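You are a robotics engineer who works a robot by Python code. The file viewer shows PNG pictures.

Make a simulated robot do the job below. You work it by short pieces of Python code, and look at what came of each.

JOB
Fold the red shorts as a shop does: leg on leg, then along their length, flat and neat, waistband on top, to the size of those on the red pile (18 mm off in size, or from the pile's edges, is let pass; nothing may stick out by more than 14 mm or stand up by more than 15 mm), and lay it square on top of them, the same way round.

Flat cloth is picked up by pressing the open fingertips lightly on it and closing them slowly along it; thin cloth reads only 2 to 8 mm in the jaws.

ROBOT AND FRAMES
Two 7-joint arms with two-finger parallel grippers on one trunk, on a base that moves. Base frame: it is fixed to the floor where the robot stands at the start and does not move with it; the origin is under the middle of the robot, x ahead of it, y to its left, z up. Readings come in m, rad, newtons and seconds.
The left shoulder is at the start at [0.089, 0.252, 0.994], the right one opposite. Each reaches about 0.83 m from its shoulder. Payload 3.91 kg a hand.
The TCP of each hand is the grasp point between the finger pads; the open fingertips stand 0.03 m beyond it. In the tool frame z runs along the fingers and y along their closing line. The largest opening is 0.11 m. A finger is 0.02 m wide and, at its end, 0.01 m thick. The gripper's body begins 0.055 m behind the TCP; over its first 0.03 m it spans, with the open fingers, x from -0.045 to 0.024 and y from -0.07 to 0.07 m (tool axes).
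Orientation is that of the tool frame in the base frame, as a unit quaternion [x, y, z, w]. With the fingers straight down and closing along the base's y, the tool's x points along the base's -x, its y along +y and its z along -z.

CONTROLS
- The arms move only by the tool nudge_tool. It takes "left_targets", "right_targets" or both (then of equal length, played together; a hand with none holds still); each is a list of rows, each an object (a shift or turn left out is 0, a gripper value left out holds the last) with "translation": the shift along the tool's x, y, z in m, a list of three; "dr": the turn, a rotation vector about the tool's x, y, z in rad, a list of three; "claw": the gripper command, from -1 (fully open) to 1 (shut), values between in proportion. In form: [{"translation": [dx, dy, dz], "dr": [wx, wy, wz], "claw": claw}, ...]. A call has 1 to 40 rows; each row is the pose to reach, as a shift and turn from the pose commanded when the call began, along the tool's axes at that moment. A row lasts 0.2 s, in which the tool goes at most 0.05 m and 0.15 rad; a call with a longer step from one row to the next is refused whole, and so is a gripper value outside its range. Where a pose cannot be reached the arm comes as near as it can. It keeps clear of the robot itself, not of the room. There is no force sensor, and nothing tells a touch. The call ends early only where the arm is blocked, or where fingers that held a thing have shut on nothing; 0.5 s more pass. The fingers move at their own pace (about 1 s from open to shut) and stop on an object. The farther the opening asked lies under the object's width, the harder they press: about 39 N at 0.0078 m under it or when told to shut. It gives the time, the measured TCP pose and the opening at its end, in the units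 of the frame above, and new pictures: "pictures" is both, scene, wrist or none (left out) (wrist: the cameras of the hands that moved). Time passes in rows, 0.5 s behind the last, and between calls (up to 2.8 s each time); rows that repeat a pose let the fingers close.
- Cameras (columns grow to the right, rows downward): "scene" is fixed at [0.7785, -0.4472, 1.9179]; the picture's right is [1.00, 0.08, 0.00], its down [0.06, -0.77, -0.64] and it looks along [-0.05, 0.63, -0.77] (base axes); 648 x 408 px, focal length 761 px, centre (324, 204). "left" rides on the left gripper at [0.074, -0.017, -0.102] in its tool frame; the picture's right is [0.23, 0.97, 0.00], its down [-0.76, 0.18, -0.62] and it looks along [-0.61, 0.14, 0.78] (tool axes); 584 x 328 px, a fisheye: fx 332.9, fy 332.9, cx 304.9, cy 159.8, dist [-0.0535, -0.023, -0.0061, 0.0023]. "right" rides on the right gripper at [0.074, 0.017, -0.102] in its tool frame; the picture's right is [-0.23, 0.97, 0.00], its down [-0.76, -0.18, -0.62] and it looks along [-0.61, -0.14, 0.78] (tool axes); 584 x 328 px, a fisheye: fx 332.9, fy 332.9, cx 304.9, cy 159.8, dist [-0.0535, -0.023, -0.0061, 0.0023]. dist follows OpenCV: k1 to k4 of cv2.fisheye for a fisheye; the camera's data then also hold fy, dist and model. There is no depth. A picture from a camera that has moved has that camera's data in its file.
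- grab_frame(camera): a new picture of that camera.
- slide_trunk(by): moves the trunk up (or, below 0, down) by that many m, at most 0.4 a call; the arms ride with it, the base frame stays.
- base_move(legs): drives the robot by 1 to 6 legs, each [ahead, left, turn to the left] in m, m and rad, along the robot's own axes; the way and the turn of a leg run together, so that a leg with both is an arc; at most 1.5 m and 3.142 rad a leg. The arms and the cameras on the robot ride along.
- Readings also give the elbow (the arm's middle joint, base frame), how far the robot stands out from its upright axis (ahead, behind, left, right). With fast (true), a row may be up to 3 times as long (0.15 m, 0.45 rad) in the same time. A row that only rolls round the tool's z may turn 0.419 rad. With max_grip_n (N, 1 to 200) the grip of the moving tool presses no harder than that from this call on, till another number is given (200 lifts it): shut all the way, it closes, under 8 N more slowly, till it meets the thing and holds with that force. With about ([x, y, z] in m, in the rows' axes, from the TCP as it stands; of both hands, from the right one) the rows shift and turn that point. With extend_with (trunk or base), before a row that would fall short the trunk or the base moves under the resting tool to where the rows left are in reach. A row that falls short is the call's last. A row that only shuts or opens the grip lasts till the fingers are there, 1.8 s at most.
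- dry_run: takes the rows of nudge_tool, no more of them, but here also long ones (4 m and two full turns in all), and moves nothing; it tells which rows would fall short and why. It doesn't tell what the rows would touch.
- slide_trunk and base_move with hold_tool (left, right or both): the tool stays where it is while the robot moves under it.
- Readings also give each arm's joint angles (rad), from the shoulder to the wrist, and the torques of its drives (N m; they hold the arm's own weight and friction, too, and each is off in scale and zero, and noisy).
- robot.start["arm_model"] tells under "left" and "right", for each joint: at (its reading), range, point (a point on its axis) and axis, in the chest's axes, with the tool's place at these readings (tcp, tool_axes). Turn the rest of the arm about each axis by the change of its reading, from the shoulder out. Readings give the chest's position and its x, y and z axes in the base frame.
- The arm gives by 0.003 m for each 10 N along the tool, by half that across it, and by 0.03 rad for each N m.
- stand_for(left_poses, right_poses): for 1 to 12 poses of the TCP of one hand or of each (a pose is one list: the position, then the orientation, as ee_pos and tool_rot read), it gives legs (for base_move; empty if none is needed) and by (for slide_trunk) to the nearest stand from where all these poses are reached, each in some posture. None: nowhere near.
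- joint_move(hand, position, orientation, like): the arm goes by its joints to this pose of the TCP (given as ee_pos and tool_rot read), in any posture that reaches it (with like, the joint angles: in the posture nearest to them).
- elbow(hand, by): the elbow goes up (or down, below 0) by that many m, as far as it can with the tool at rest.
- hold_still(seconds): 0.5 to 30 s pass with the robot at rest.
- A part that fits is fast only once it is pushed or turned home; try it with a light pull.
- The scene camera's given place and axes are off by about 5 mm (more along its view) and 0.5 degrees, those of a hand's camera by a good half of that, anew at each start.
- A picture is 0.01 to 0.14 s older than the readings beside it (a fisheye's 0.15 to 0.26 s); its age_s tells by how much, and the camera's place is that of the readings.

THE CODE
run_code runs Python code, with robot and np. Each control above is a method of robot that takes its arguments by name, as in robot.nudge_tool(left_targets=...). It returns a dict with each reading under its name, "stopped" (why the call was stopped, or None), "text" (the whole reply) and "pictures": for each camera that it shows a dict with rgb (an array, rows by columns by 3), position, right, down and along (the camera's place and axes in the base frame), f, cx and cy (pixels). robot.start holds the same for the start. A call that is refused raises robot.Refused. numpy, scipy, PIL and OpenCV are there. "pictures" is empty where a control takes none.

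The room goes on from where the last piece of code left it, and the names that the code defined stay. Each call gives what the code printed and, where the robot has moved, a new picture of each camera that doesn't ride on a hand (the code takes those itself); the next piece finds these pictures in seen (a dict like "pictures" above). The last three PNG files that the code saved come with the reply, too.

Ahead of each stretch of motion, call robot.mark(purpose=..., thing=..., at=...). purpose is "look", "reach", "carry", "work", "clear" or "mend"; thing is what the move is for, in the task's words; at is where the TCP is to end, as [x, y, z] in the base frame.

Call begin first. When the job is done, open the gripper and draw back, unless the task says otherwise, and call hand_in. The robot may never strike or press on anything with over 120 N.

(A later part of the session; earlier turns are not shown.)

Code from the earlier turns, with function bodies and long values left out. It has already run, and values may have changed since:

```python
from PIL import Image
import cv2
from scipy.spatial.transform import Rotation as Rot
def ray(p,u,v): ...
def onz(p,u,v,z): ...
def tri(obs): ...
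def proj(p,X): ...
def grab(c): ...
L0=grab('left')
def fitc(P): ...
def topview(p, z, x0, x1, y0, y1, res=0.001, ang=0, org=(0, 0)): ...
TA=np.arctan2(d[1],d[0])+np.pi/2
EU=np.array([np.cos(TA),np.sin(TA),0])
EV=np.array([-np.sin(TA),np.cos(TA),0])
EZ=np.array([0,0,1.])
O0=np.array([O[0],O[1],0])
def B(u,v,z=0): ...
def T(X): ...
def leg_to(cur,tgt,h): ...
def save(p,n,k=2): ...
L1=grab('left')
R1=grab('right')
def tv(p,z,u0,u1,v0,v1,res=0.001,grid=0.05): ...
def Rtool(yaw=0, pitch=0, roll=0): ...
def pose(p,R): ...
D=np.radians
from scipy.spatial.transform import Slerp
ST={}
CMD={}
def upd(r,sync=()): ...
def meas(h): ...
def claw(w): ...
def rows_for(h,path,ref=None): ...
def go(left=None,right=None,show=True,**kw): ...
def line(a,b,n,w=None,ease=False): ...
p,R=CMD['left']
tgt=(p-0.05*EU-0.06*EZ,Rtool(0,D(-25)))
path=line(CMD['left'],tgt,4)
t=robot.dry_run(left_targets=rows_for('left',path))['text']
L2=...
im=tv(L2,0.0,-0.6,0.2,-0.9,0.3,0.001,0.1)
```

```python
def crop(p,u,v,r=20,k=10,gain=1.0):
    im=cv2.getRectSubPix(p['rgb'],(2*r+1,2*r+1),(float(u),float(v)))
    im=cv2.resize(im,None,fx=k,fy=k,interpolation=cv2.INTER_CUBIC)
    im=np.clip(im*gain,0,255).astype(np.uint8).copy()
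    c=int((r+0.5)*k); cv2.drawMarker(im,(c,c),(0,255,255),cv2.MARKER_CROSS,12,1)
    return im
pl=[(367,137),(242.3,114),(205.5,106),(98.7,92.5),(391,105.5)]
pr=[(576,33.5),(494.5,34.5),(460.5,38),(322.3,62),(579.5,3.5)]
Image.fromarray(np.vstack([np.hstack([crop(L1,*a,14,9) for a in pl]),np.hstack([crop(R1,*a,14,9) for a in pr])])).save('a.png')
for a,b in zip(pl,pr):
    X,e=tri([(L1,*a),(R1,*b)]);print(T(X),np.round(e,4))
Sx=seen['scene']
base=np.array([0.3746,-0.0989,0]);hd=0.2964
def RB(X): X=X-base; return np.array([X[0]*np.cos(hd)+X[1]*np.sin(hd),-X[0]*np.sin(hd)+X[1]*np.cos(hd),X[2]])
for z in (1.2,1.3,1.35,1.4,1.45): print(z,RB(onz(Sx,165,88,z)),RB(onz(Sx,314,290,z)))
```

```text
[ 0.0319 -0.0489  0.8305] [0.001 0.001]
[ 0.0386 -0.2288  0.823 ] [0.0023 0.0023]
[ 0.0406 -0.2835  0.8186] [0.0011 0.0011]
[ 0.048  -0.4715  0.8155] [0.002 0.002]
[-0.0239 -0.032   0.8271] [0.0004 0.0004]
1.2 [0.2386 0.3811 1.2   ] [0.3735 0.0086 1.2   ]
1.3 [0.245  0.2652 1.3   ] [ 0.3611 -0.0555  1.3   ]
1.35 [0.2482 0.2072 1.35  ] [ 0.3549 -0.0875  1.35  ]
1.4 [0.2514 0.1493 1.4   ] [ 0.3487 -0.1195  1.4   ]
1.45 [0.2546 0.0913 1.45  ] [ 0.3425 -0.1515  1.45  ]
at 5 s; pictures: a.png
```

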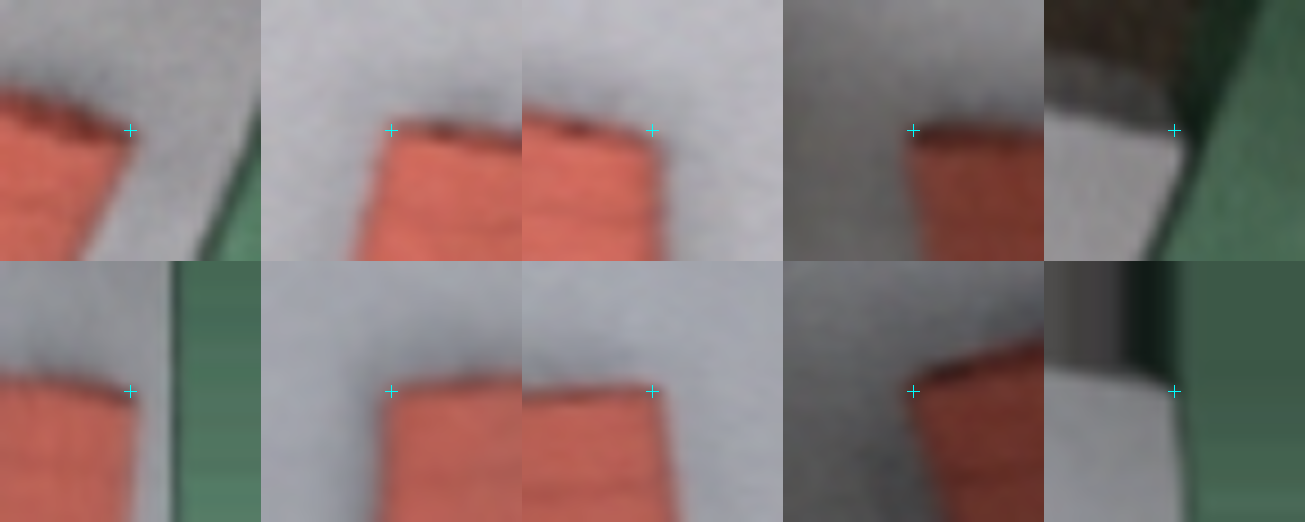

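```python
import time
ZC=0.812
cur_base=np.array([0.3746,-0.0989,0.2964])
def remap(path,stance):
    # poses as they would lie for the robot if it stood at stance (u,v,heading rel. table)
    c=B(stance[0],stance[1]);h=TA+stance[2]
    Rz=Rot.from_euler('z',cur_base[2]-h).as_matrix();c0=np.array([cur_base[0],cur_base[1],0])
    return [(c0+Rz@(e[0]-c),Rz@e[1])+tuple(e[2:]) for e in path]
def tip2tcp(tip,R): return tip-0.03*R[:,2]
def foldpath(u,v0,v1,yaw,p0,p1,h,n=10,z=None):
    z=ZC if z is None else z
    out=[]
    for s in np.linspace(0,1,n+1):
        a=np.pi*s; v=(v0+v1)/2+(v0-v1)/2*np.cos(a); zz=z+h*np.sin(a)+0.012*s
        R=Rtool(yaw,p0+(p1-p0)*s); out.append((tip2tcp(B(u,v,zz),R),R))
    return out
def test(stance,Lp,Rp):
    Lp=[(Lp[0][0]+0.1*EZ,Lp[0][1])]+Lp; Rp=[(Rp[0][0]+0.1*EZ,Rp[0][1])]+Rp
    t=robot.dry_run(left_targets=rows_for('left',remap(Lp,stance)),right_targets=rows_for('right',remap(Rp,stance)))['text']
    return t
t0=time.time()
for st in [(-0.22,-0.40,D(25)),(-0.24,-0.44,D(25)),(-0.2,-0.44,D(15)),(-0.27,-0.42,D(35))]:
    print(st,test(st,foldpath(0.08,-0.03,-0.455,D(-90),D(30),D(-5),0.17),foldpath(0.37,-0.11,-0.365,D(90),D(20),D(45),0.11)),time.time()-t0)
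for st in [(-0.25,-0.36,D(0)),(-0.22,-0.36,D(10))]:
    print('X',st,test(st,foldpath(0.37,-0.11,-0.365,D(-90),D(30),D(-15),0.11),foldpath(0.08,-0.03,-0.455,D(90),D(20),D(45),0.17)),time.time()-t0)
```

```text
(-0.22, -0.4, np.float64(0.4363323129985824)) left hand would fall short: row 7, 8, 9, 10, 11, 12 (row 7: joint 2 at its end (1 is at the shoulder); short by 0.046 m and 0.052 rad; no clear posture reaches the last pose from here; it does with the base -0.071 m ahead and -0.071 to the left; it does with the tool turned by [-0.524, 0.07, 0.0] rad about the base axes; with extend_with the robot looks for a place from which the rows are in reach)
right hand would fall short: row 1, 2, 3, 4, 5, 6, 7, 8, 9, 10, 11, 12 (row 1: joint 7 at its end (1 is at the shoulder); short by 0.048 m and 0.244 rad; another posture of the arm reaches the last pose; with extend_with the robot looks for a place from which the rows are in reach) 0.6211044788360596
(-0.24, -0.44, np.float64(0.4363323129985824)) left hand would fall short: row 7, 8, 9, 10, 11, 12 (row 7: joint 2 at its end (1 is at the shoulder); short by 0.025 m and 0.035 rad; the last pose is in reach with the trunk moved by 0.1 m; with extend_with the robot looks for a place from which the rows are in reach)
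right hand would fall short: row 1, 2, 3, 4, 5, 6, 7, 8, 9, 10, 11, 12 (row 1: joint 7 at its end (1 is at the shoulder); short by 0.07 m and 0.314 rad; another posture of the arm reaches the last pose; with extend_with the robot looks for a place from which the rows are in reach) 1.1578094959259033
(-0.2, -0.44, np.float64(0.2617993877991494)) left hand would fall short: row 8, 9, 10, 11, 12 (row 8: the arm would meet the robot's body; short by 0.023 m and 0.017 rad; the last pose is in reach with the trunk moved by 0.05 m; with extend_with the robot looks for a place from which the rows are in reach)
right hand would fall short: row 1, 2, 3, 4, 5, 6, 7, 8, 9, 10, 11, 12 (row 1: joint 7 at its end (1 is at the shoulder); short by 0.078 m and 0.384 rad; another posture of the arm reaches the last pose; with extend_with the robot looks for a place from which the rows are in reach) 1.7450122833251953
(-0.27, -0.42, np.float64(0.6108652381980153)) left hand would fall short: row 5, 6, 7, 8, 9, 10, 11, 12 (row 5: joint 2 at its end (1 is at the shoulder); short by 0.053 m and 0.052 rad; no clear posture reaches the last pose from here; it does with the base -0.071 m ahead and -0.071 to the left and the trunk moved by 0.15; with extend_with the robot looks for a place from which the rows are in reach)
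right hand would fall short: row 1, 2, 3, 4, 5, 6, 7, 8, 9, 10, 11, 12 (row 1: joint 7 at its end (1 is at the shoulder); short by 0.067 m and 0.244 rad; another posture of the arm reaches the last pose; with extend_with the robot looks for a place from which the rows are in reach) 2.370514154434204
X (-0.25, -0.36, np.float64(0.0)) left hand would fall short: row 6, 7, 8, 9, 10, 11, 12 (row 6: joint 2 at its end (1 is at the shoulder); short by 0.02 m and 0.035 rad; another posture of the arm reaches the last pose; with extend_with the robot looks for a place from which the rows are in reach)
right hand would fall short: row 1, 2, 3, 4, 5, 11, 12 (row 1: the arm would meet the robot's body; short by 0.175 m and 0.716 rad; the last pose is in reach with the trunk moved by 0.05 m; with extend_with the robot looks for a place from which the rows are in reach) 2.959684371948242
X (-0.22, -0.36, np.float64(0.17453292519943295)) left hand would fall short: row 1, 3, 4, 5, 6, 7, 8, 9, 10, 11, 12 (row 1: joint 2 at its end (1 is at the shoulder); short by 0.006 m and 0.035 rad; no clear posture reaches the last pose from here; it does with the base 0.0 m ahead and -0.1 to the left; it does with the tool turned by [0.07, -0.506, -0.14] rad about the base axes; with extend_with the robot looks for a place from which the rows are in reach)
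right hand would fall short: row 1, 2, 3, 4, 7, 8, 9, 10, 11, 12 (row 1: the arm would meet the robot's body; short by 0.094 m and 0.401 rad; the last pose is in reach with the trunk moved by 0.2 m; with extend_with the robot looks for a place from which the rows are in reach) 3.660508394241333
at 5 s; pictures: scene
```

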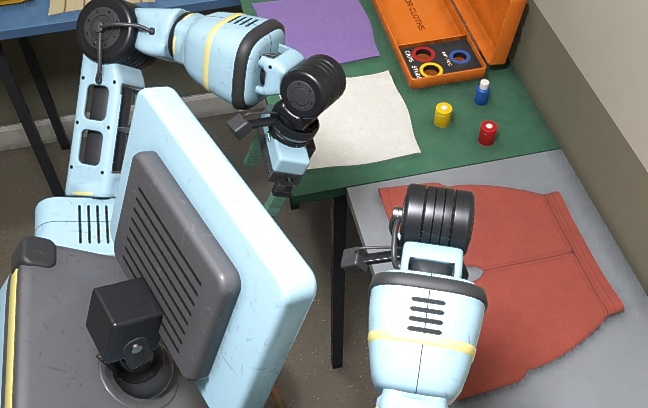

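```python
AM=robot.start['arm_model']
def rotm(a,t):
    a=np.asarray(a)/np.linalg.norm(a);K=np.array([[0,-a[2],a[1]],[a[2],0,-a[0]],[-a[1],a[0],0]]);return np.eye(3)+np.sin(t)*K+(1-np.cos(t))*K@K
class Arm:
    def __init__(s,h):
        m=AM[h];s.h=h;s.q0=np.array(m['at']);s.lim=np.array(m['range']);s.P=np.array(m['point']);s.A=np.array(m['axis']);s.A/=np.linalg.norm(s.A,axis=1)[:,None]
        s.tcp=np.array(m['tcp']);U,_,V=np.linalg.svd(np.array(m['tool_axes']).T);s.R=U@V
    def fk(s,q):
        R=np.eye(3);t=np.zeros(3);P=[];A=[]
        for i in range(7):
            P.append(R@s.P[i]+t);A.append(R@s.A[i])
            Ri=rotm(s.A[i],q[i]-s.q0[i]);t=t+R@(s.P[i]-Ri@s.P[i]);R=R@Ri
        return R@s.tcp+t,R@s.R,np.array(P),np.array(A)
    def jac(s,q):
        p,R,P,A=s.fk(q);return p,R,np.vstack([np.cross(A,p-P).T,A.T]),P
    def ik(s,p,R,q,it=40,lim=True):
        q=np.array(q,float)
        for i in range(it):
            pp,RR,J,P=s.jac(q);e=np.r_[p-pp,Rot.from_matrix(R@RR.T).as_rotvec()*0.3];J=J.copy();J[3:]*=0.3
            if np.linalg.norm(e)<2e-4: return q,True
            dq=J.T@np.linalg.solve(J@J.T+1e-4*np.eye(6),e);dq*=min(1,0.5/np.abs(dq).max());q=q+dq
            if lim:q=np.clip(q,s.lim[:,0],s.lim[:,1])
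        return q,False
ARM={h:Arm(h) for h in('left','right')}
for h in ARM:
    a=ARM[h];p,R,P,A=a.fk(np.zeros(7));print(h,p,'\n',R,'\n',P,'\n',A)
C=np.array(ST['chest axes']).T;c=np.array(ST['chest position'])
for h in ARM:
    p,R,P,A=ARM[h].fk(ST[h+'_joint angles']);print(c+C@p,ST[h+'_ee_pos'],c+C@P[3],ST[h+'_elbow'],ST[h+'_joint angles'])
```

```text
left [ 0.0199  0.2519 -0.83  ] 
 [[-1.     -0.     -0.0001]
 [-0.      1.     -0.0001]
 [ 0.0001 -0.0001 -1.    ]] 
 [[ 0.02    0.182   0.    ]
 [ 0.02    0.252   0.    ]
 [ 0.02    0.252  -0.0998]
 [ 0.05    0.252  -0.3328]
 [ 0.02    0.252  -0.4311]
 [ 0.0199  0.2519 -0.64  ]
 [ 0.02    0.2519 -0.695 ]] 
 [[ 0.     -1.      0.    ]
 [ 1.      0.     -0.0001]
 [ 0.0001  0.0001  1.    ]
 [ 0.     -1.      0.0001]
 [-0.      0.0001  1.    ]
 [-0.     -1.      0.    ]
 [ 0.0001  0.      1.    ]]
right [ 0.0202 -0.2522 -0.8301] 
 [[-1.     -0.0001  0.0001]
 [-0.0001  1.     -0.0001]
 [-0.0001 -0.0001 -1.    ]] 
 [[ 0.02   -0.182   0.    ]
 [ 0.02   -0.252   0.    ]
 [ 0.0199 -0.252  -0.0998]
 [ 0.05   -0.2521 -0.3328]
 [ 0.02   -0.2521 -0.4311]
 [ 0.0201 -0.2521 -0.64  ]
 [ 0.0201 -0.2521 -0.695 ]] 
 [[ 0.     -1.      0.    ]
 [-1.      0.     -0.0001]
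 [ 0.0001 -0.0001 -1.    ]
 [-0.     -1.      0.    ]
 [ 0.0001 -0.     -1.    ]
 [ 0.0001 -1.      0.    ]
 [ 0.0001 -0.     -1.    ]]
[0.6218 0.2908 1.0576] [0.6219, 0.2904, 1.0576] [0.4078 0.4163 1.2168] [0.4081, 0.4159, 1.2171] [0.333, 2.321, 0.674, 1.916, 2.615, -1.876, 0.749]
[0.8482 0.0499 1.1056] [0.8483, 0.0498, 1.106] [ 0.794  -0.2351  1.1877] [0.7941, -0.235, 1.1878] [2.817, 0.093, -1.532, 1.171, -1.026, 1.874, -1.972]
at 5 s; pictures: none, as the robot has not moved
```

```python
PSI=np.radians(np.arange(-180,180,5.))
def Ry(t): return rotm([0,-1,0],t)
_q4=np.linspace(0.2,2.513,400);_w=np.array([np.array([0.03,0,-0.3328])+Ry(t)@np.array([-0.03,0,-0.3072]) for t in _q4]);_d=np.linalg.norm(_w,axis=1)
def fam(h,p,R,up):
    # all postures for a chest-frame pose; psi=0: elbow up (world), psi>0: outward.  returns q[npsi,branch,7], elbow, wrist
    sg=1 if h=='left' else -1
    S=np.array([0.02,sg*0.252,0]);W=p-0.19*R[:,2];d=np.linalg.norm(W-S)
    if d>_d[5] or d<_d[-1]: return None
    q4=np.interp(-d,-_d,_q4);w=np.array([0.03,0,-0.3328])+Ry(q4)@np.array([-0.03,0,-0.3072]);n0=w/np.linalg.norm(w)
    e=np.array([0,0,-1.]);e0=e-n0*(e@n0);e0/=np.linalg.norm(e0);F0=np.c_[n0,e0,np.cross(n0,e0)]
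    n=(W-S)/d;a=up-n*(up@n);a/=np.linalg.norm(a);b=sg*np.cross(a,n)
    E=np.cos(PSI)[:,None]*a+np.sin(PSI)[:,None]*b
    F=np.stack([np.tile(n,(len(PSI),1)),E,np.cross(n,E)],-1);Rs=F@F0.T
    ang=Rot.from_matrix(Rs).as_euler('YXZ');q1=-ang[:,0];q2=sg*ang[:,1];q3=sg*ang[:,2]
    Rw=np.transpose(Rs@Ry(q4),(0,2,1))@R@np.diag([-1,1,-1.])
    aw=Rot.from_matrix(Rw).as_euler('ZYZ');q5=sg*aw[:,0];q6=-aw[:,1];q7=sg*aw[:,2]
    wr=lambda x:(x+np.pi)%(2*np.pi)-np.pi
    out=[]
    for sb in (0,1):
        s=(q1,q2,q3) if sb==0 else (wr(q1+np.pi),wr(np.pi-q2),wr(q3+np.pi))
        for wb in (0,1):
            ww=(q5,q6,q7) if wb==0 else (wr(q5+np.pi),-q6,wr(q7+np.pi))
            out.append(np.c_[s[0],s[1],s[2],np.full(len(PSI),q4),ww[0],ww[1],ww[2]])
    Q=np.stack(out,1);El=S+Rs@np.array([0.03,0,-0.3328])
    return Q,El,W,S
def margin(h,Q):
    L=ARM[h].lim;m=np.minimum(Q-L[:,0],L[:,1]-Q);m[...,3]+=0.2;return m.min(-1)
import warnings;warnings.filterwarnings('ignore')
def chest(stance,dz=0,bow=D(36.06),x=0.0728):
    h=TA+stance[2];Rz=Rot.from_euler('z',h).as_matrix()
    return B(stance[0],stance[1])+Rz@np.array([x,0,1.0055+dz]),Rz@Rot.from_euler('y',bow).as_matrix()
def show(h,path,ch):
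    c,C=ch
    for e in path:
        f=fam(h,C.T@(e[0]-c),C.T@e[1],C.T@EZ)
        if f is None: print('out');continue
        m=margin(h,f[0]);s=''
        for b in range(4):
            ok=m[:,b]>0.1
            idx=np.where(ok)[0]
            if len(idx):
                runs=np.split(idx,np.where(np.diff(idx)>1)[0]+1)
                s+=' b%d:'%b+','.join('%d..%d'%(round(np.degrees(PSI[r[0]])),round(np.degrees(PSI[r[-1]]))) for r in runs)
        print(np.round(T(e[0]),2),'d=%.2f'%np.linalg.norm(f[2]-f[3]),s)
# check
for h in ARM:
    p,R,_,_=ARM[h].fk(ST[h+'_joint angles']);Q=fam(h,p,R,C.T@EZ)[0];dd=np.abs(Q-np.array(ST[h+'_joint angles'])).max(-1);i=np.unravel_index(dd.argmin(),dd.shape);print(h,np.degrees(PSI[i[0]]),i[1],dd.min())
for dz in (0,0.15):
    ch=chest((-0.22,-0.42,D(22)),dz)
    print('dz',dz,'left');show('left',foldpath(0.08,-0.03,-0.455,D(-90),D(30),D(-5),0.17,6),ch)
    print('right');show('right',foldpath(0.37,-0.11,-0.365,D(90),D(20),D(45),0.11,6),ch)
    print('right, camera on left');show('right',foldpath(0.37,-0.11,-0.365,D(-90),D(-20),D(-45),0.11,6),ch)
```

```text
left 59.99999999999999 2 0.04134100334291946
right 75.0 1 0.016268629704818682
dz 0 left
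[ 0.08 -0.01  0.84] d=0.39  b0:75..125 b1:75..125 b2:45..90 b3:40..90
[ 0.08 -0.05  0.93] d=0.38  b0:85..120 b1:85..120 b2:45..105 b3:45..105
[ 0.08 -0.13  0.99] d=0.37  b0:80..115 b1:80..115 b2:55..115 b3:55..115
[ 0.08 -0.24  1.02] d=0.38  b0:75..110 b1:75..90
[ 0.08 -0.35  1.  ] d=0.40  b0:65..100
[ 0.08 -0.43  0.94] d=0.43  b0:60..100
[ 0.08 -0.46  0.85] d=0.45 
right
[ 0.37 -0.12  0.84] d=0.60  b0:35..165 b1:35..165
[ 0.37 -0.14  0.9 ] d=0.58  b0:35..170 b1:30..170
[ 0.37 -0.19  0.94] d=0.55  b0:40..150 b1:40..75,135..150
[ 0.37 -0.25  0.95] d=0.51  b0:55..145 b1:55..80,145..145
[ 0.37 -0.32  0.94] d=0.46  b0:65..150 b1:65..95,145..150 b2:65..105 b3:65..95
[ 0.37 -0.37  0.9 ] d=0.44  b0:65..155 b1:65..155 b2:50..100 b3:50..100
[ 0.37 -0.39  0.85] d=0.43  b0:60..165 b1:60..165 b2:55..90 b3:45..90
right, camera on left
[ 0.37 -0.12  0.84] d=0.60  b0:35..165 b1:35..165
[ 0.37 -0.14  0.9 ] d=0.58  b0:35..170 b1:30..170
[ 0.37 -0.19  0.94] d=0.55  b0:40..75,135..150 b1:40..150
[ 0.37 -0.25  0.95] d=0.51  b0:55..80,145..145 b1:55..145
[ 0.37 -0.32  0.94] d=0.46  b0:65..95,145..150 b1:65..150 b2:65..95 b3:65..105
[ 0.37 -0.37  0.9 ] d=0.44  b0:65..155 b1:65..155 b2:50..100 b3:50..100
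[ 0.37 -0.39  0.85] d=0.43  b0:60..165 b1:60..165 b2:55..90 b3:45..90
dz 0.15 left
[ 0.08 -0.01  0.84] d=0.41  b0:60..135 b1:60..135 b2:40..75 b3:35..75
[ 0.08 -0.05  0.93] d=0.37  b0:65..125 b1:65..125 b2:40..85 b3:40..85
[ 0.08 -0.13  0.99] d=0.32  b0:65..125 b1:65..125 b2:55..95 b3:55..95
[ 0.08 -0.24  1.02] d=0.32  b0:60..115 b1:60..80
[ 0.08 -0.35  1.  ] d=0.36  b0:50..115
[ 0.08 -0.43  0.94] d=0.41  b0:50..115
[ 0.08 -0.46  0.85] d=0.46  b0:115..115
right
[ 0.37 -0.12  0.84] d=0.61  b0:40..170 b1:40..170
[ 0.37 -0.14  0.9 ] d=0.58  b0:40..175 b1:40..170
[ 0.37 -0.19  0.94] d=0.54  b0:-180..-175,40..175 b1:-180..-180,40..70,120..175
[ 0.37 -0.25  0.95] d=0.49  b0:45..170 b1:45..75,120..170
[ 0.37 -0.32  0.94] d=0.46  b0:50..170 b1:50..170 b2:65..90 b3:65..90
[ 0.37 -0.37  0.9 ] d=0.44  b0:55..175 b1:55..175 b2:50..80 b3:50..80
[ 0.37 -0.39  0.85] d=0.46  b0:-180..-170,55..175 b1:-180..-170,55..175 b2:55..75 b3:45..75
right, camera on left
[ 0.37 -0.12  0.84] d=0.61  b0:40..170 b1:40..170
[ 0.37 -0.14  0.9 ] d=0.58  b0:40..175 b1:40..170
[ 0.37 -0.19  0.94] d=0.54  b0:-180..-175,40..70,120..175 b1:-180..-180,40..175
[ 0.37 -0.25  0.95] d=0.49  b0:45..75,120..170 b1:45..170
[ 0.37 -0.32  0.94] d=0.46  b0:50..170 b1:50..170 b2:65..90 b3:65..90
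[ 0.37 -0.37  0.9 ] d=0.44  b0:55..175 b1:55..175 b2:50..80 b3:50..80
[ 0.37 -0.39  0.85] d=0.46  b0:-180..-170,55..175 b1:-180..-170,55..175 b2:55..75 b3:45..75
at 5 s; pictures: none, as the robot has not moved
```

```python
def zoom(p,x0,y0,x1,y1,k=6,gain=1,step=10):
    im=cv2.resize(p['rgb'][y0:y1,x0:x1],None,fx=k,fy=k,interpolation=cv2.INTER_CUBIC);im=np.clip(im*float(gain),0,255).astype(np.uint8).copy()
    for x in range((x0//step+1)*step,x1,step):
        X=int((x-x0+0.5)*k);cv2.line(im,(X,0),(X,6),(0,255,255),1)
        if x%(2*step)==0: cv2.putText(im,str(x),(X-12,18),0,0.4,(0,255,255),1)
    for y in range((y0//step+1)*step,y1,step):
        Y=int((y-y0+0.5)*k);cv2.line(im,(0,Y),(6,Y),(0,255,255),1)
        if y%(2*step)==0: cv2.putText(im,str(y),(8,Y+4),0,0.4,(0,255,255),1)
    return im
def sv(im,n): Image.fromarray(im).save(n+'.png')
sv(zoom(R1,0,150,230,328,5),'a');sv(np.hstack([zoom(L0,0,150,80,328,5),zoom(L1,0,100,80,278,5),zoom(L2,0,150,80,328,5)]),'b')
sv(zoom(R1,140,20,320,210,6,1.2),'c')
for px in [(54,218),(115,209),(181,213),(204,233),(173,235),(58,326)]:
    print(px,[T(onz(R1,*px,z)) for z in (0.81,0.9,1.0)])
```

```text
(54, 218) [array([ 0.2392, -1.2022,  0.81  ]), array([ 0.1597, -1.0342,  0.9   ]), array([ 0.0714, -0.8475,  1.    ])]
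(115, 209) [array([ 0.237 , -0.9437,  0.81  ]), array([ 0.158 , -0.8341,  0.9   ]), array([ 0.0702, -0.7124,  1.    ])]
(181, 213) [array([ 0.2718, -0.7887,  0.81  ]), array([ 0.185 , -0.7142,  0.9   ]), array([ 0.0885, -0.6313,  1.    ])]
(204, 233) [array([ 0.3358, -0.7686,  0.81  ]), array([ 0.2345, -0.6986,  0.9   ]), array([ 0.1219, -0.6208,  1.    ])]
(173, 235) [array([ 0.3324, -0.8433,  0.81  ]), array([ 0.2318, -0.7564,  0.9   ]), array([ 0.1201, -0.6598,  1.    ])]
(58, 326) [array([ 1.2475, -2.5283,  0.81  ]), array([ 0.9401, -2.0605,  0.9   ]), array([ 0.5986, -1.5408,  1.    ])]
at 5 s; pictures: a.png, b.png, c.png
```

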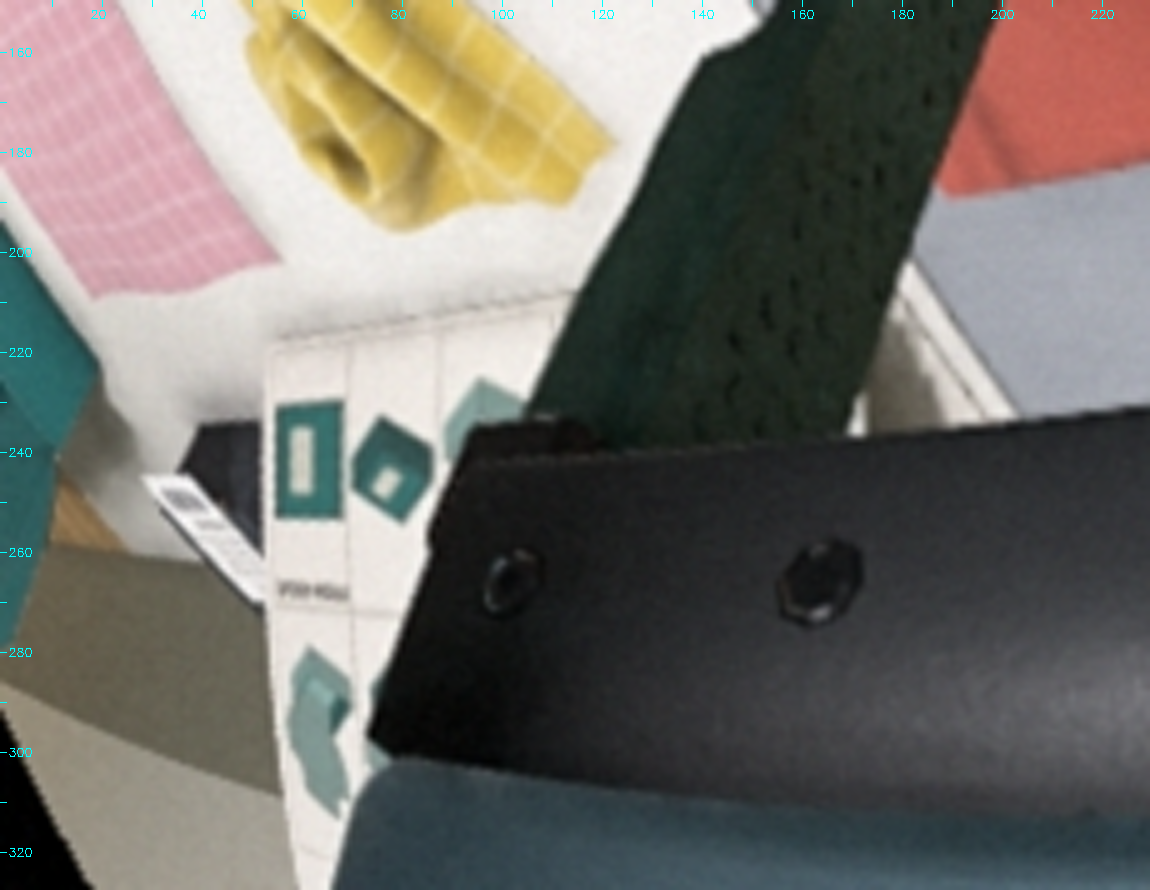

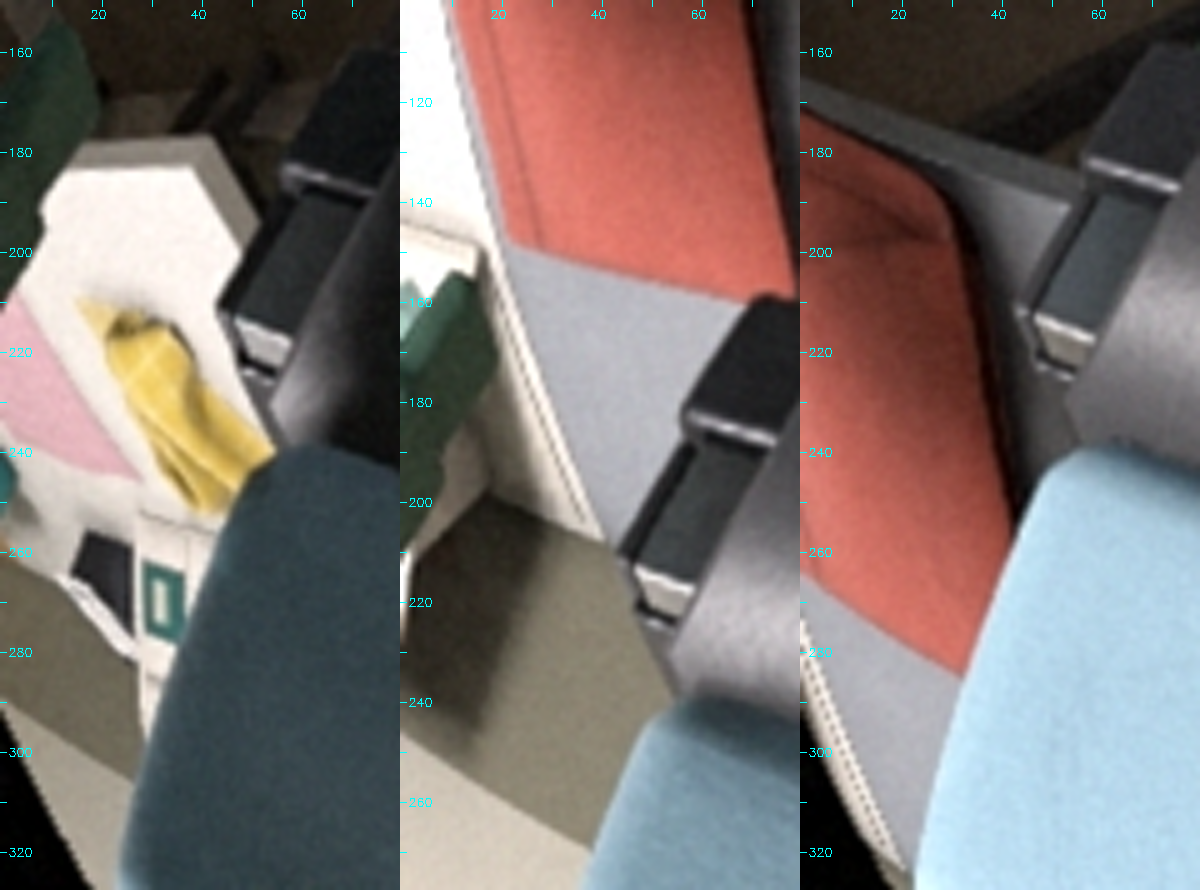

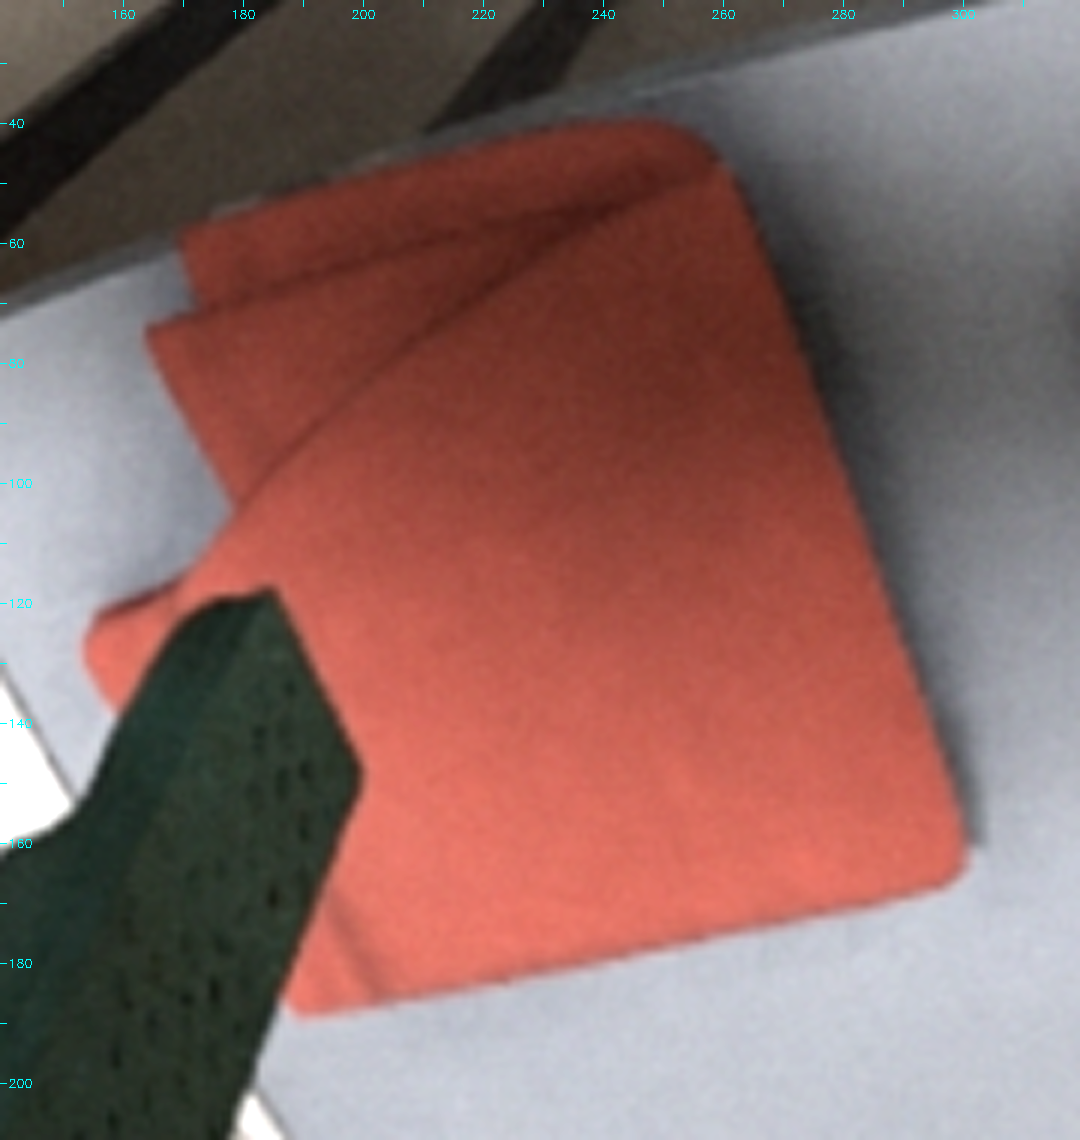

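```python
def segpts(a,b,n=6):
    s=np.linspace(0,1,n)[:,None,None];return (a*(1-s)+b*s).transpose(1,0,2)
def boxd(P,lo,hi): return np.linalg.norm(np.maximum(np.maximum(lo-P,P-hi),0),axis=-1)
def Tm(P): P=P-O0; return np.stack([P@EU,P@EV,P[...,2]],-1)
SEL=np.where((PSI>=D(29))&(PSI<=D(151)))[0][::2]
def armstate(h,e,ch,br=0):
    c,C=ch;p=C.T@(e[0]-c);R=C.T@e[1];f=fam(h,p,R,C.T@EZ)
    if f is None: return None
    Q,El,W,S=f;Q=Q[SEL,br];El=El[SEL];n=len(SEL);t=lambda x:np.tile(x,(n,1))
    cam=p+R@np.array([0.074,-0.017 if h=='left' else 0.017,-0.102])
    P=np.concatenate([segpts(t(S),El),segpts(El,t(W)),segpts(t(W),t(p-0.07*R[:,2]),3),t(cam)[:,None]],1)
    rad=np.r_[0.075,np.full(5,0.055),np.full(6,0.06),0.06,0.055,0.06,0.025]
    Pw=Tm(c+P@C.T)
    cl=(boxd(P[:,4:],np.array([-0.12,-0.17,-0.35]),np.array([0.11,0.17,0.1]))-rad[4:]).min(1)
    board=(boxd(Pw,np.array([0.225,-1.25,0.8]),np.array([0.45,-0.775,1.3]))-rad).min(1)
    tab=(boxd(Pw[:,:13],np.array([-0.02,-1.5,0.7]),np.array([0.45,1,0.84]))-rad[:13]).min(1)
    return dict(m=margin(h,Q),P=P,rad=rad,body=cl,board=board,tab=tab,d=np.linalg.norm(W-S),Q=Q)
def evalplan(Lp,Rp,ch,verbose=False):
    worst=1
    for l,r in zip(Lp,Rp):
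        a=armstate('left',l,ch);b=armstate('right',r,ch)
        if a is None or b is None: return -1
        sa=np.minimum.reduce([a['m']*0.3,a['body']+0.02,a['board'],a['tab']]);sb=np.minimum.reduce([b['m']*0.3,b['body']+0.02,b['board']-0.01,b['tab']])
        dd=(np.linalg.norm(a['P'][:,None,:,None]-b['P'][None,:,None,:],axis=-1)-a['rad'][:,None]-b['rad'][None,:]).min((2,3))
        s=np.minimum(np.minimum(sa[:,None],sb[None,:]),dd+0.01);i,j=np.unravel_index(s.argmax(),s.shape)
        sc=min(s[i,j],2*(0.64-max(a['d'],b['d'])))
        if verbose: print('psi %d %d'%(np.degrees(PSI[SEL[i]]),np.degrees(PSI[SEL[j]])),'m %.2f %.2f body %.3f %.3f board %.3f tab %.3f %.3f arms %.3f d %.3f %.3f'%(a['m'][i],b['m'][j],a['body'][i],b['body'][j],b['board'][j],a['tab'][i],b['tab'][j],dd[i,j],a['d'],b['d']))
        worst=min(worst,sc)
    return worst
plans={'Y':(foldpath(0.085,-0.03,-0.455,D(-90),D(30),D(10),0.16,4),foldpath(0.365,-0.11,-0.365,D(90),D(20),D(30),0.11,4)),
       'X':(foldpath(0.365,-0.11,-0.365,D(-90),D(30),D(0),0.11,4),foldpath(0.085,-0.03,-0.455,D(90),D(20),D(35),0.16,4))}
t0=time.time()
for nm,(Lp,Rp) in plans.items():
  for dz,bow,x in ((0,36,0.073),(0.1,28,0.065),(0.18,20,0.055)):
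    res=[]
    for u in (-0.17,-0.21,-0.25,-0.29):
        for v in (-0.34,-0.38,-0.42,-0.46,-0.5):
            for hd_ in (-10,0,10,20,30,40):
                res.append((round(evalplan(Lp,Rp,chest((u,v,D(hd_)),dz,D(bow),x)),3),u,v,hd_))
    res.sort(reverse=True);print(nm,dz,[(float(a),b,c_,d_) for a,b,c_,d_ in res[:6]],time.time()-t0)
```

```text
Y 0 [(0.04, -0.25, -0.34, 10), (0.02, -0.29, -0.38, 20), (0.019, -0.21, -0.34, 10), (0.011, -0.21, -0.38, 10), (0.011, -0.25, -0.34, 20), (0.009, -0.29, -0.34, 20)] 0.7182791233062744
Y 0.1 [(0.025, -0.21, -0.34, 10), (0.02, -0.25, -0.34, 10), (0.019, -0.25, -0.38, 20), (0.017, -0.29, -0.42, 30), (0.015, -0.21, -0.38, 10), (0.014, -0.25, -0.34, 20)] 1.3932037353515625
Y 0.18 [(0.034, -0.21, -0.34, 10), (0.034, -0.25, -0.42, 30), (0.032, -0.21, -0.38, 20), (0.029, -0.21, -0.34, 20), (0.026, -0.25, -0.46, 40), (0.023, -0.21, -0.42, 30)] 1.9636859893798828
X 0 [(-0.022, -0.29, -0.34, 0), (-0.069, -0.29, -0.38, 0), (-0.087, -0.25, -0.34, -10), (-0.093, -0.29, -0.34, -10), (-0.113, -0.29, -0.46, 10), (-0.121, -0.25, -0.42, 0)] 2.5402493476867676
X 0.1 [(-0.022, -0.25, -0.34, 0), (-0.022, -0.29, -0.34, 0), (-0.066, -0.25, -0.38, 0), (-0.072, -0.29, -0.38, 0), (-0.082, -0.21, -0.34, -10), (-0.084, -0.25, -0.34, -10)] 3.0398006439208984
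X 0.18 [(-0.022, -0.25, -0.34, 0), (-0.054, -0.25, -0.42, 10), (-0.067, -0.21, -0.38, 0), (-0.073, -0.25, -0.38, 0), (-0.075, -0.21, -0.34, -10), (-0.086, -0.25, -0.34, -10)] 3.4246256351470947
at 5 s; pictures: none, as the robot has not moved
```

```python
for (l0,l1_,r0,r1) in ((30,10,20,30),(35,0,15,35),(40,0,10,40),(30,5,10,35)):
    Lp,Rp=foldpath(0.085,-0.03,-0.455,D(-90),D(l0),D(l1_),0.16,4),foldpath(0.365,-0.11,-0.365,D(90),D(r0),D(r1),0.11,4)
    res=[]
    for u in (-0.2,-0.22,-0.24,-0.26,-0.28):
        for v in (-0.34,-0.35,-0.36,-0.38):
            for hd_ in (4,8,12,16,20):
                res.append((round(evalplan(Lp,Rp,chest((u,v,D(hd_)))),3),u,v,hd_))
    res.sort(reverse=True);print((l0,l1_,r0,r1),[(float(a),b,c_,d_) for a,b,c_,d_ in res[:7]])
Lp,Rp=foldpath(0.085,-0.03,-0.455,D(-90),D(35),D(5),0.16,6),foldpath(0.365,-0.11,-0.365,D(90),D(17),D(35),0.11,6)
ch=chest((-0.24,-0.35,D(11)));evalplan(Lp,Rp,ch,True);show('left',Lp,ch);show('right',Rp,ch)
```

```text
(30, 10, 20, 30) [(0.038, -0.26, -0.34, 12), (0.037, -0.24, -0.34, 8), (0.034, -0.24, -0.34, 12), (0.033, -0.28, -0.34, 16), (0.033, -0.28, -0.35, 16), (0.031, -0.24, -0.35, 12), (0.03, -0.26, -0.35, 12)]
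(35, 0, 15, 35) [(0.023, -0.24, -0.35, 12), (0.021, -0.22, -0.34, 8), (0.02, -0.24, -0.34, 12), (0.019, -0.24, -0.36, 12), (0.019, -0.26, -0.34, 12), (0.017, -0.22, -0.35, 8), (0.016, -0.26, -0.36, 16)]
(40, 0, 10, 40) [(0.012, -0.22, -0.34, 8), (0.011, -0.24, -0.35, 12), (0.009, -0.24, -0.34, 12), (0.008, -0.22, -0.34, 12), (0.006, -0.26, -0.35, 16), (0.005, -0.26, -0.36, 16), (0.003, -0.22, -0.35, 12)]
(30, 5, 10, 35) [(0.024, -0.24, -0.34, 12), (0.017, -0.22, -0.34, 8), (0.016, -0.26, -0.34, 16), (0.015, -0.22, -0.34, 12), (0.011, -0.24, -0.35, 12), (0.011, -0.26, -0.35, 16), (0.011, -0.28, -0.36, 20)]
psi 90 90 m 0.49 0.22 body 0.194 0.072 board 0.267 tab 0.092 0.100 arms 0.206 d 0.339 0.621
psi 100 90 m 0.46 0.32 body 0.138 0.080 board 0.244 tab 0.133 0.100 arms 0.199 d 0.330 0.608
psi 100 70 m 0.46 0.41 body 0.090 0.105 board 0.191 tab 0.147 0.100 arms 0.187 d 0.330 0.581
psi 90 70 m 0.42 0.34 body 0.075 0.138 board 0.119 tab 0.160 0.100 arms 0.174 d 0.353 0.547
psi 70 119 m 0.21 0.38 body 0.049 0.164 board 0.076 tab 0.162 0.060 arms 0.165 d 0.394 0.513
psi 59 50 m 0.18 0.09 body 0.030 0.182 board 0.053 tab 0.162 0.100 arms 0.119 d 0.435 0.489
psi 50 50 m 0.13 0.12 body 0.025 0.187 board 0.035 tab 0.143 0.100 arms 0.091 d 0.455 0.478
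[ 0.08 -0.01  0.84] d=0.34  b0:85..130 b1:85..130 b2:50..90 b3:35..90
[ 0.08 -0.04  0.92] d=0.33  b0:90..130 b1:90..130 b2:50..100 b3:45..100
[ 0.09 -0.12  0.98] d=0.33  b0:85..125 b1:85..115 b2:50..110 b3:50..110
[ 0.08 -0.23  1.01] d=0.35  b0:75..120
[ 0.08 -0.34  0.99] d=0.39  b0:65..115 b1:110..115
[ 0.08 -0.42  0.93] d=0.43  b0:55..110 b1:95..110
[ 0.08 -0.45  0.85] d=0.45  b0:50..110 b1:90..100
[ 0.36 -0.12  0.84] d=0.62  b0:40..140 b1:40..140
[ 0.36 -0.14  0.9 ] d=0.61  b0:35..150 b1:30..150
[ 0.36 -0.19  0.94] d=0.58  b0:40..150 b1:30..150
[ 0.36 -0.25  0.95] d=0.55  b0:45..140 b1:45..140
[ 0.37 -0.32  0.94] d=0.51  b0:55..140 b1:55..140
[ 0.36 -0.36  0.9 ] d=0.49  b0:55..145 b1:55..145 b2:75..105 b3:75..105
[ 0.36 -0.38  0.85] d=0.48  b0:50..155 b1:50..155 b2:65..95 b3:65..95
at 5 s; pictures: none, as the robot has not moved
```

```python
def foldpath2(u,v0,v1,pit0,pit1,r1,h,n=10,z=None,yaw1=0):
    z=ZC if z is None else z
    out=[]
    for s in np.linspace(0,1,n+1):
        a=np.pi*s; v=(v0+v1)/2+(v0-v1)/2*np.cos(a); zz=z+h*np.sin(a)+0.012*s
        R=Rtool(yaw1*s,pit0+(pit1-pit0)*s,r1*s); out.append((tip2tcp(B(u,v,zz),R),R))
    return out
for (lp,lr,rp,rr) in ((0,0,20,30),(0,15,25,35),(-10,15,20,35),(10,15,25,35),(0,25,25,40)):
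    Lp,Rp=foldpath2(0.075,-0.05,-0.42,0,D(lp),D(lr),0.15,4),foldpath2(0.372,-0.13,-0.33,D(rp),D(rp-5),D(rr),0.08,4)
    res=[]
    for u in (-0.24,-0.27,-0.3,-0.33):
        for v in (-0.35,-0.37,-0.39,-0.42):
            for hd_ in (0,5,10,15,20,25):
                res.append((round(evalplan(Lp,Rp,chest((u,v,D(hd_)))),3),u,v,hd_))
    res.sort(reverse=True);print((lp,lr,rp,rr),[(float(a),b,c_,d_) for a,b,c_,d_ in res[:7]])
Lp,Rp=foldpath2(0.075,-0.05,-0.42,0,0,D(15),0.15,6),foldpath2(0.372,-0.13,-0.33,D(25),D(20),D(35),0.08,6)
ch=chest((-0.29,-0.37,D(12)));evalplan(Lp,Rp,ch,True);show('left',Lp,ch);show('right',Rp,ch)
```

```text
(0, 0, 20, 30) [(0.039, -0.27, -0.37, 15), (0.038, -0.27, -0.35, 15), (0.033, -0.3, -0.37, 20), (0.032, -0.24, -0.35, 10), (0.031, -0.27, -0.39, 20), (0.029, -0.24, -0.37, 15), (0.027, -0.24, -0.39, 15)]
(0, 15, 25, 35) [(0.03, -0.27, -0.39, 15), (0.025, -0.24, -0.37, 10), (0.021, -0.27, -0.35, 10), (0.018, -0.24, -0.35, 10), (0.018, -0.27, -0.42, 20), (0.017, -0.24, -0.39, 15), (0.011, -0.27, -0.37, 15)]
(-10, 15, 20, 35) [(0.022, -0.24, -0.35, 10), (0.019, -0.27, -0.35, 10), (0.017, -0.24, -0.39, 15), (0.013, -0.24, -0.37, 10), (0.012, -0.24, -0.37, 15), (0.01, -0.27, -0.37, 15), (0.009, -0.27, -0.39, 15)]
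(10, 15, 25, 35) [(0.017, -0.27, -0.35, 10), (0.015, -0.27, -0.39, 15), (0.012, -0.3, -0.37, 15), (0.01, -0.27, -0.37, 15), (0.01, -0.27, -0.42, 20), (0.004, -0.3, -0.42, 25), (0.003, -0.27, -0.39, 20)]
(0, 25, 25, 40) [(0.003, -0.24, -0.37, 10), (0.001, -0.24, -0.42, 15), (0.001, -0.27, -0.37, 10), (-0.004, -0.24, -0.42, 20), (-0.004, -0.27, -0.39, 15), (-0.004, -0.27, -0.42, 20), (-0.005, -0.24, -0.39, 15)]
psi 70 90 m 0.16 0.02 body 0.138 0.053 board 0.320 tab 0.132 0.103 arms 0.096 d 0.337 0.636
psi 80 90 m 0.26 0.20 body 0.101 0.068 board 0.283 tab 0.206 0.112 arms 0.104 d 0.350 0.616
psi 80 50 m 0.27 0.31 body 0.094 0.087 board 0.241 tab 0.203 0.127 arms 0.100 d 0.376 0.583
psi 80 50 m 0.19 0.22 body 0.088 0.118 board 0.176 tab 0.192 0.127 arms 0.089 d 0.414 0.544
psi 70 59 m 0.25 0.27 body 0.060 0.149 board 0.103 tab 0.196 0.127 arms 0.081 d 0.455 0.508
psi 59 50 m 0.20 0.16 body 0.024 0.164 board 0.088 tab 0.195 0.127 arms 0.051 d 0.487 0.482
psi 80 50 m 0.09 0.19 body 0.054 0.171 board 0.069 tab 0.137 0.093 arms 0.052 d 0.499 0.472
[ 0.08 -0.05  0.84] d=0.34  b0:70..105 b1:70..105 b2:50..95 b3:50..95
[ 0.08 -0.08  0.92] d=0.35  b0:75..100 b1:75..100 b2:55..100 b3:55..100
[ 0.07 -0.15  0.98] d=0.38  b0:75..90 b1:75..90
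[ 0.08 -0.24  1.  ] d=0.41  b0:65..85 b1:65..85
[ 0.08 -0.33  0.98] d=0.45  b0:60..80 b1:60..80
[ 0.07 -0.4   0.93] d=0.49  b0:55..85 b1:55..85
[ 0.08 -0.43  0.85] d=0.50 
[ 0.36 -0.13  0.84] d=0.64 
[ 0.36 -0.15  0.88] d=0.62  b0:45..130 b1:45..130
[ 0.36 -0.19  0.91] d=0.58  b0:25..155 b1:25..150
[ 0.36 -0.24  0.92] d=0.54  b0:40..160 b1:40..155
[ 0.36 -0.29  0.91] d=0.51  b0:45..155 b1:45..155
[ 0.36 -0.33  0.89] d=0.48  b0:45..170 b1:45..170
[ 0.36 -0.35  0.85] d=0.47  b0:-180..-170,45..175 b1:-180..-180,45..175 b2:85..95 b3:85..95
at 5 s; pictures: none, as the robot has not moved
```

```python
STANCE=(-0.265,-0.38,D(16))
ch=chest(STANCE)
def posture(h,e,ch,psi,br=0):
    c,C=ch;f=fam(h,C.T@(e[0]-c),C.T@e[1],C.T@EZ);i=np.abs(PSI-D(psi)).argmin();return f[0][i,br],margin(h,f[0])[i,br]
preL=(B(0.04,-0.07,0.97),Rtool(0,0));preR=(B(0.26,-0.18,0.99),Rtool(0,D(10)))
show('left',[preL],ch);show('right',[preR],ch)
for h,e,psi in(('left',preL,85),('right',preR,80)):
    for br in (0,1):
        q,m=posture(h,e,ch,psi,br);print(h,br,q,m,ST[h+'_joint angles'])
    q,m=posture(h,e,ch,psi,0);q0=np.array(ST[h+'_joint angles'])
    c,C=np.array(ST['chest position']),np.array(ST['chest axes']).T
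    for s in np.linspace(0,1,7):
        p,R,P,A=ARM[h].fk(q0+(q-q0)*s);print('   ',T(c+C@p),T(c+C@P[3]))
Lp,Rp=foldpath2(0.075,-0.05,-0.42,0,0,D(10),0.15,6),foldpath2(0.372,-0.13,-0.33,D(23),D(20),D(35),0.08,6)
evalplan(Lp,Rp,ch,True)
for br in (0,1):
    print(br)
    for l,r_ in zip(Lp,Rp): print(np.round(posture('left',l,ch,80,br)[0],2),np.round(posture('right',r_,ch,70,br)[0],2))
```

```text
[ 0.04 -0.07  0.97] d=0.34  b0:85..100 b1:85..100 b2:50..100 b3:50..100
[ 0.26 -0.18  0.99] d=0.57  b0:50..95 b1:50..95
left 0 [ 2.7537  0.9331 -1.6081  2.2308  2.0829 -1.6876  1.0428] 0.21331354516111078 [0.333, 2.321, 0.674, 1.916, 2.615, -1.876, 0.749]
left 1 [ 2.7537  0.9331 -1.6081  2.2308 -1.0587  1.6876 -2.0988] 0.21331354516111078 [0.333, 2.321, 0.674, 1.916, 2.615, -1.876, 0.749]
    [-0.1828 -0.1783  1.0576] [-0.3501  0.0049  1.2168]
    [-0.207  -0.1004  1.0478] [-0.4325  0.0592  1.1682]
    [-0.2152 -0.0728  1.0085] [-0.4613  0.0945  1.0883]
    [-0.1968 -0.0985  0.9717] [-0.4302  0.1076  1.0179]
    [-0.1709 -0.1598  0.9584] [-0.3599  0.098   0.9926]
    [-0.1576 -0.2257  0.9625] [-0.2883  0.0685  1.027 ]
    [-0.1543 -0.2647  0.9697] [-0.2531  0.0233  1.1094]
right 0 [ 2.5698 -0.0168 -1.5297  1.168   1.725  -1.7281  1.4715] 0.27907042108145386 [2.817, 0.093, -1.532, 1.171, -1.026, 1.874, -1.972]
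right 1 [ 2.5698 -0.0168 -1.5297  1.168  -1.4166  1.7281 -1.6701] 0.27907042108145386 [2.817, 0.093, -1.532, 1.171, -1.026, 1.874, -1.972]
    [-0.0377 -0.4754  1.1056] [-0.1738 -0.7316  1.1877]
    [-0.0721 -0.3433  1.1378] [-0.166  -0.7255  1.1763]
    [-0.0544 -0.2719  1.2313] [-0.1589 -0.7194  1.1646]
    [ 0.0382 -0.2722  1.2799] [-0.1523 -0.7133  1.1525]
    [ 0.1308 -0.315   1.2151] [-0.1463 -0.7073  1.1402]
    [ 0.1291 -0.3704  1.0807] [-0.1409 -0.7012  1.1275]
    [ 0.0263 -0.4318  0.9899] [-0.1362 -0.6951  1.1147]
psi 80 90 m 0.40 0.20 body 0.130 0.070 board 0.276 tab 0.132 0.103 arms 0.103 d 0.332 0.613
psi 90 59 m 0.28 0.29 body 0.092 0.077 board 0.258 tab 0.171 0.103 arms 0.107 d 0.345 0.592
psi 80 59 m 0.27 0.34 body 0.084 0.104 board 0.208 tab 0.201 0.103 arms 0.108 d 0.369 0.557
psi 80 59 m 0.24 0.26 body 0.077 0.136 board 0.139 tab 0.191 0.103 arms 0.103 d 0.403 0.515
psi 70 110 m 0.25 0.51 body 0.045 0.169 board 0.075 tab 0.195 0.066 arms 0.098 d 0.439 0.475
psi 50 50 m 0.07 0.08 body -0.004 0.180 board 0.062 tab 0.201 0.103 arms 0.073 d 0.467 0.446
psi 80 50 m 0.11 0.13 body 0.027 0.187 board 0.042 tab 0.139 0.093 arms 0.073 d 0.476 0.433
0
[ 2.56  0.95 -1.85  2.25  1.74 -1.45  0.98] [ 2.36 -0.22 -1.85  0.8   1.51 -1.35  1.32]
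[ 2.69  0.85 -1.74  2.2   1.94 -1.58  1.03] [ 2.45 -0.09 -1.81  0.99  1.56 -1.31  1.39]
[ 2.7   0.63 -1.54  2.11  2.06 -1.69  1.22] [ 2.53  0.1  -1.81  1.24  1.6  -1.24  1.47]
[ 2.65  0.33 -1.39  1.98  2.08 -1.77  1.43] [ 2.59  0.31 -1.84  1.47  1.62 -1.13  1.52]
[ 2.59  0.03 -1.36  1.83  2.   -1.79  1.58] [ 2.63  0.51 -1.91  1.67  1.61 -0.98  1.54]
[ 2.51 -0.19 -1.43  1.7   1.89 -1.75  1.65] [ 2.63  0.66 -1.99  1.8   1.56 -0.81  1.56]
[ 2.4  -0.29 -1.56  1.66  1.78 -1.68  1.67] [ 2.56  0.74 -2.05  1.85  1.46 -0.64  1.6 ]
1
[ 2.56  0.95 -1.85  2.25 -1.4   1.45 -2.16] [ 2.36 -0.22 -1.85  0.8  -1.63  1.35 -1.82]
[ 2.69  0.85 -1.74  2.2  -1.21  1.58 -2.11] [ 2.45 -0.09 -1.81  0.99 -1.58  1.31 -1.75]
[ 2.7   0.63 -1.54  2.11 -1.08  1.69 -1.93] [ 2.53  0.1  -1.81  1.24 -1.55  1.24 -1.67]
[ 2.65  0.33 -1.39  1.98 -1.07  1.77 -1.71] [ 2.59  0.31 -1.84  1.47 -1.53  1.13 -1.62]
[ 2.59  0.03 -1.36  1.83 -1.14  1.79 -1.56] [ 2.63  0.51 -1.91  1.67 -1.54  0.98 -1.6 ]
[ 2.51 -0.19 -1.43  1.7  -1.25  1.75 -1.5 ] [ 2.63  0.66 -1.99  1.8  -1.58  0.81 -1.58]
[ 2.4  -0.29 -1.56  1.66 -1.36  1.68 -1.47] [ 2.56  0.74 -2.05  1.85 -1.68  0.64 -1.55]
at 5 s; pictures: none, as the robot has not moved
```

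```python
def jmove(h,e,like):
    r=robot.joint_move(hand=h,position=list(map(float,e[0])),orientation=list(map(float,Rot.from_matrix(e[1]).as_quat())),like=list(map(float,like)))
    upd(r);CMD[h]=(np.array(e[0]),np.array(e[1]));print(h,r['stopped'],ST[h+'_joint angles'],T(meas(h)[0]),T(e[0]),ST['clock']);return r
robot.mark(purpose='reach',thing='red shorts, hem corner',at=preL[0].tolist())
r=jmove('left',remap([preL],STANCE)[0],posture('left',preL,ch,85,0)[0])
robot.mark(purpose='reach',thing='red shorts, waistband corner',at=preR[0].tolist())
try:
    r=jmove('right',remap([preR],STANCE)[0],posture('right',preR,ch,80,0)[0])
except robot.Refused as e: print('refused',e)
print(r['text'])
L3=grab('left');R3=grab('right');save(L3,'left');save(R3,'right')
```

```text
left None [2.697, 0.934, -1.539, 2.234, 2.07, -1.719, 1.063] [-0.1547 -0.2651  0.9694] [-0.1547 -0.265   0.97  ] 10.8
right None [2.59, -0.012, -1.569, 1.176, 1.758, -1.698, 1.468] [ 0.0258 -0.4322  0.9906] [ 0.0258 -0.432   0.99  ] 17.8
clock: 17.8
left_ee_pos: [0.6742, 0.2165, 0.9698]
left_tool_rot: [-0.009, 1.0, 0.0, 0.001]
left_grip_width: 0.1099
left_joint angles: [2.69, 0.935, -1.543, 2.236, 2.065, -1.716, 1.061]
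left_joint torques: [11.74, -3.03, 7.11, -3.18, -0.04, -0.02, 0.0]
left_elbow: [0.4999, 0.4641, 1.1011]
right_ee_pos: [0.8962, 0.1099, 0.9906]
right_tool_rot: [-0.01, 0.996, 0.001, 0.089]
right_grip_width: 0.1099
right_joint angles: [2.59, -0.012, -1.569, 1.176, 1.758, -1.698, 1.468]
right_joint torques: [18.16, 4.58, 5.51, 0.73, -0.25, 0.1, -0.04]
right_elbow: [0.8172, -0.191, 1.1229]
trunk travel left (down, up): [-0.253, 0.262]
robot x, y, heading: [0.3741, -0.099, 0.297]
stands out: [0.6, 0.32, 0.57, 0.31]
chest position: [0.4442, -0.0775, 1.0077]
chest axes: [[0.7742, 0.2364, -0.5872], [-0.2921, 0.9564, -0.0001], [0.5615, 0.1716, 0.8095]]
at 18 s; pictures: scene, left.png, right.png
```

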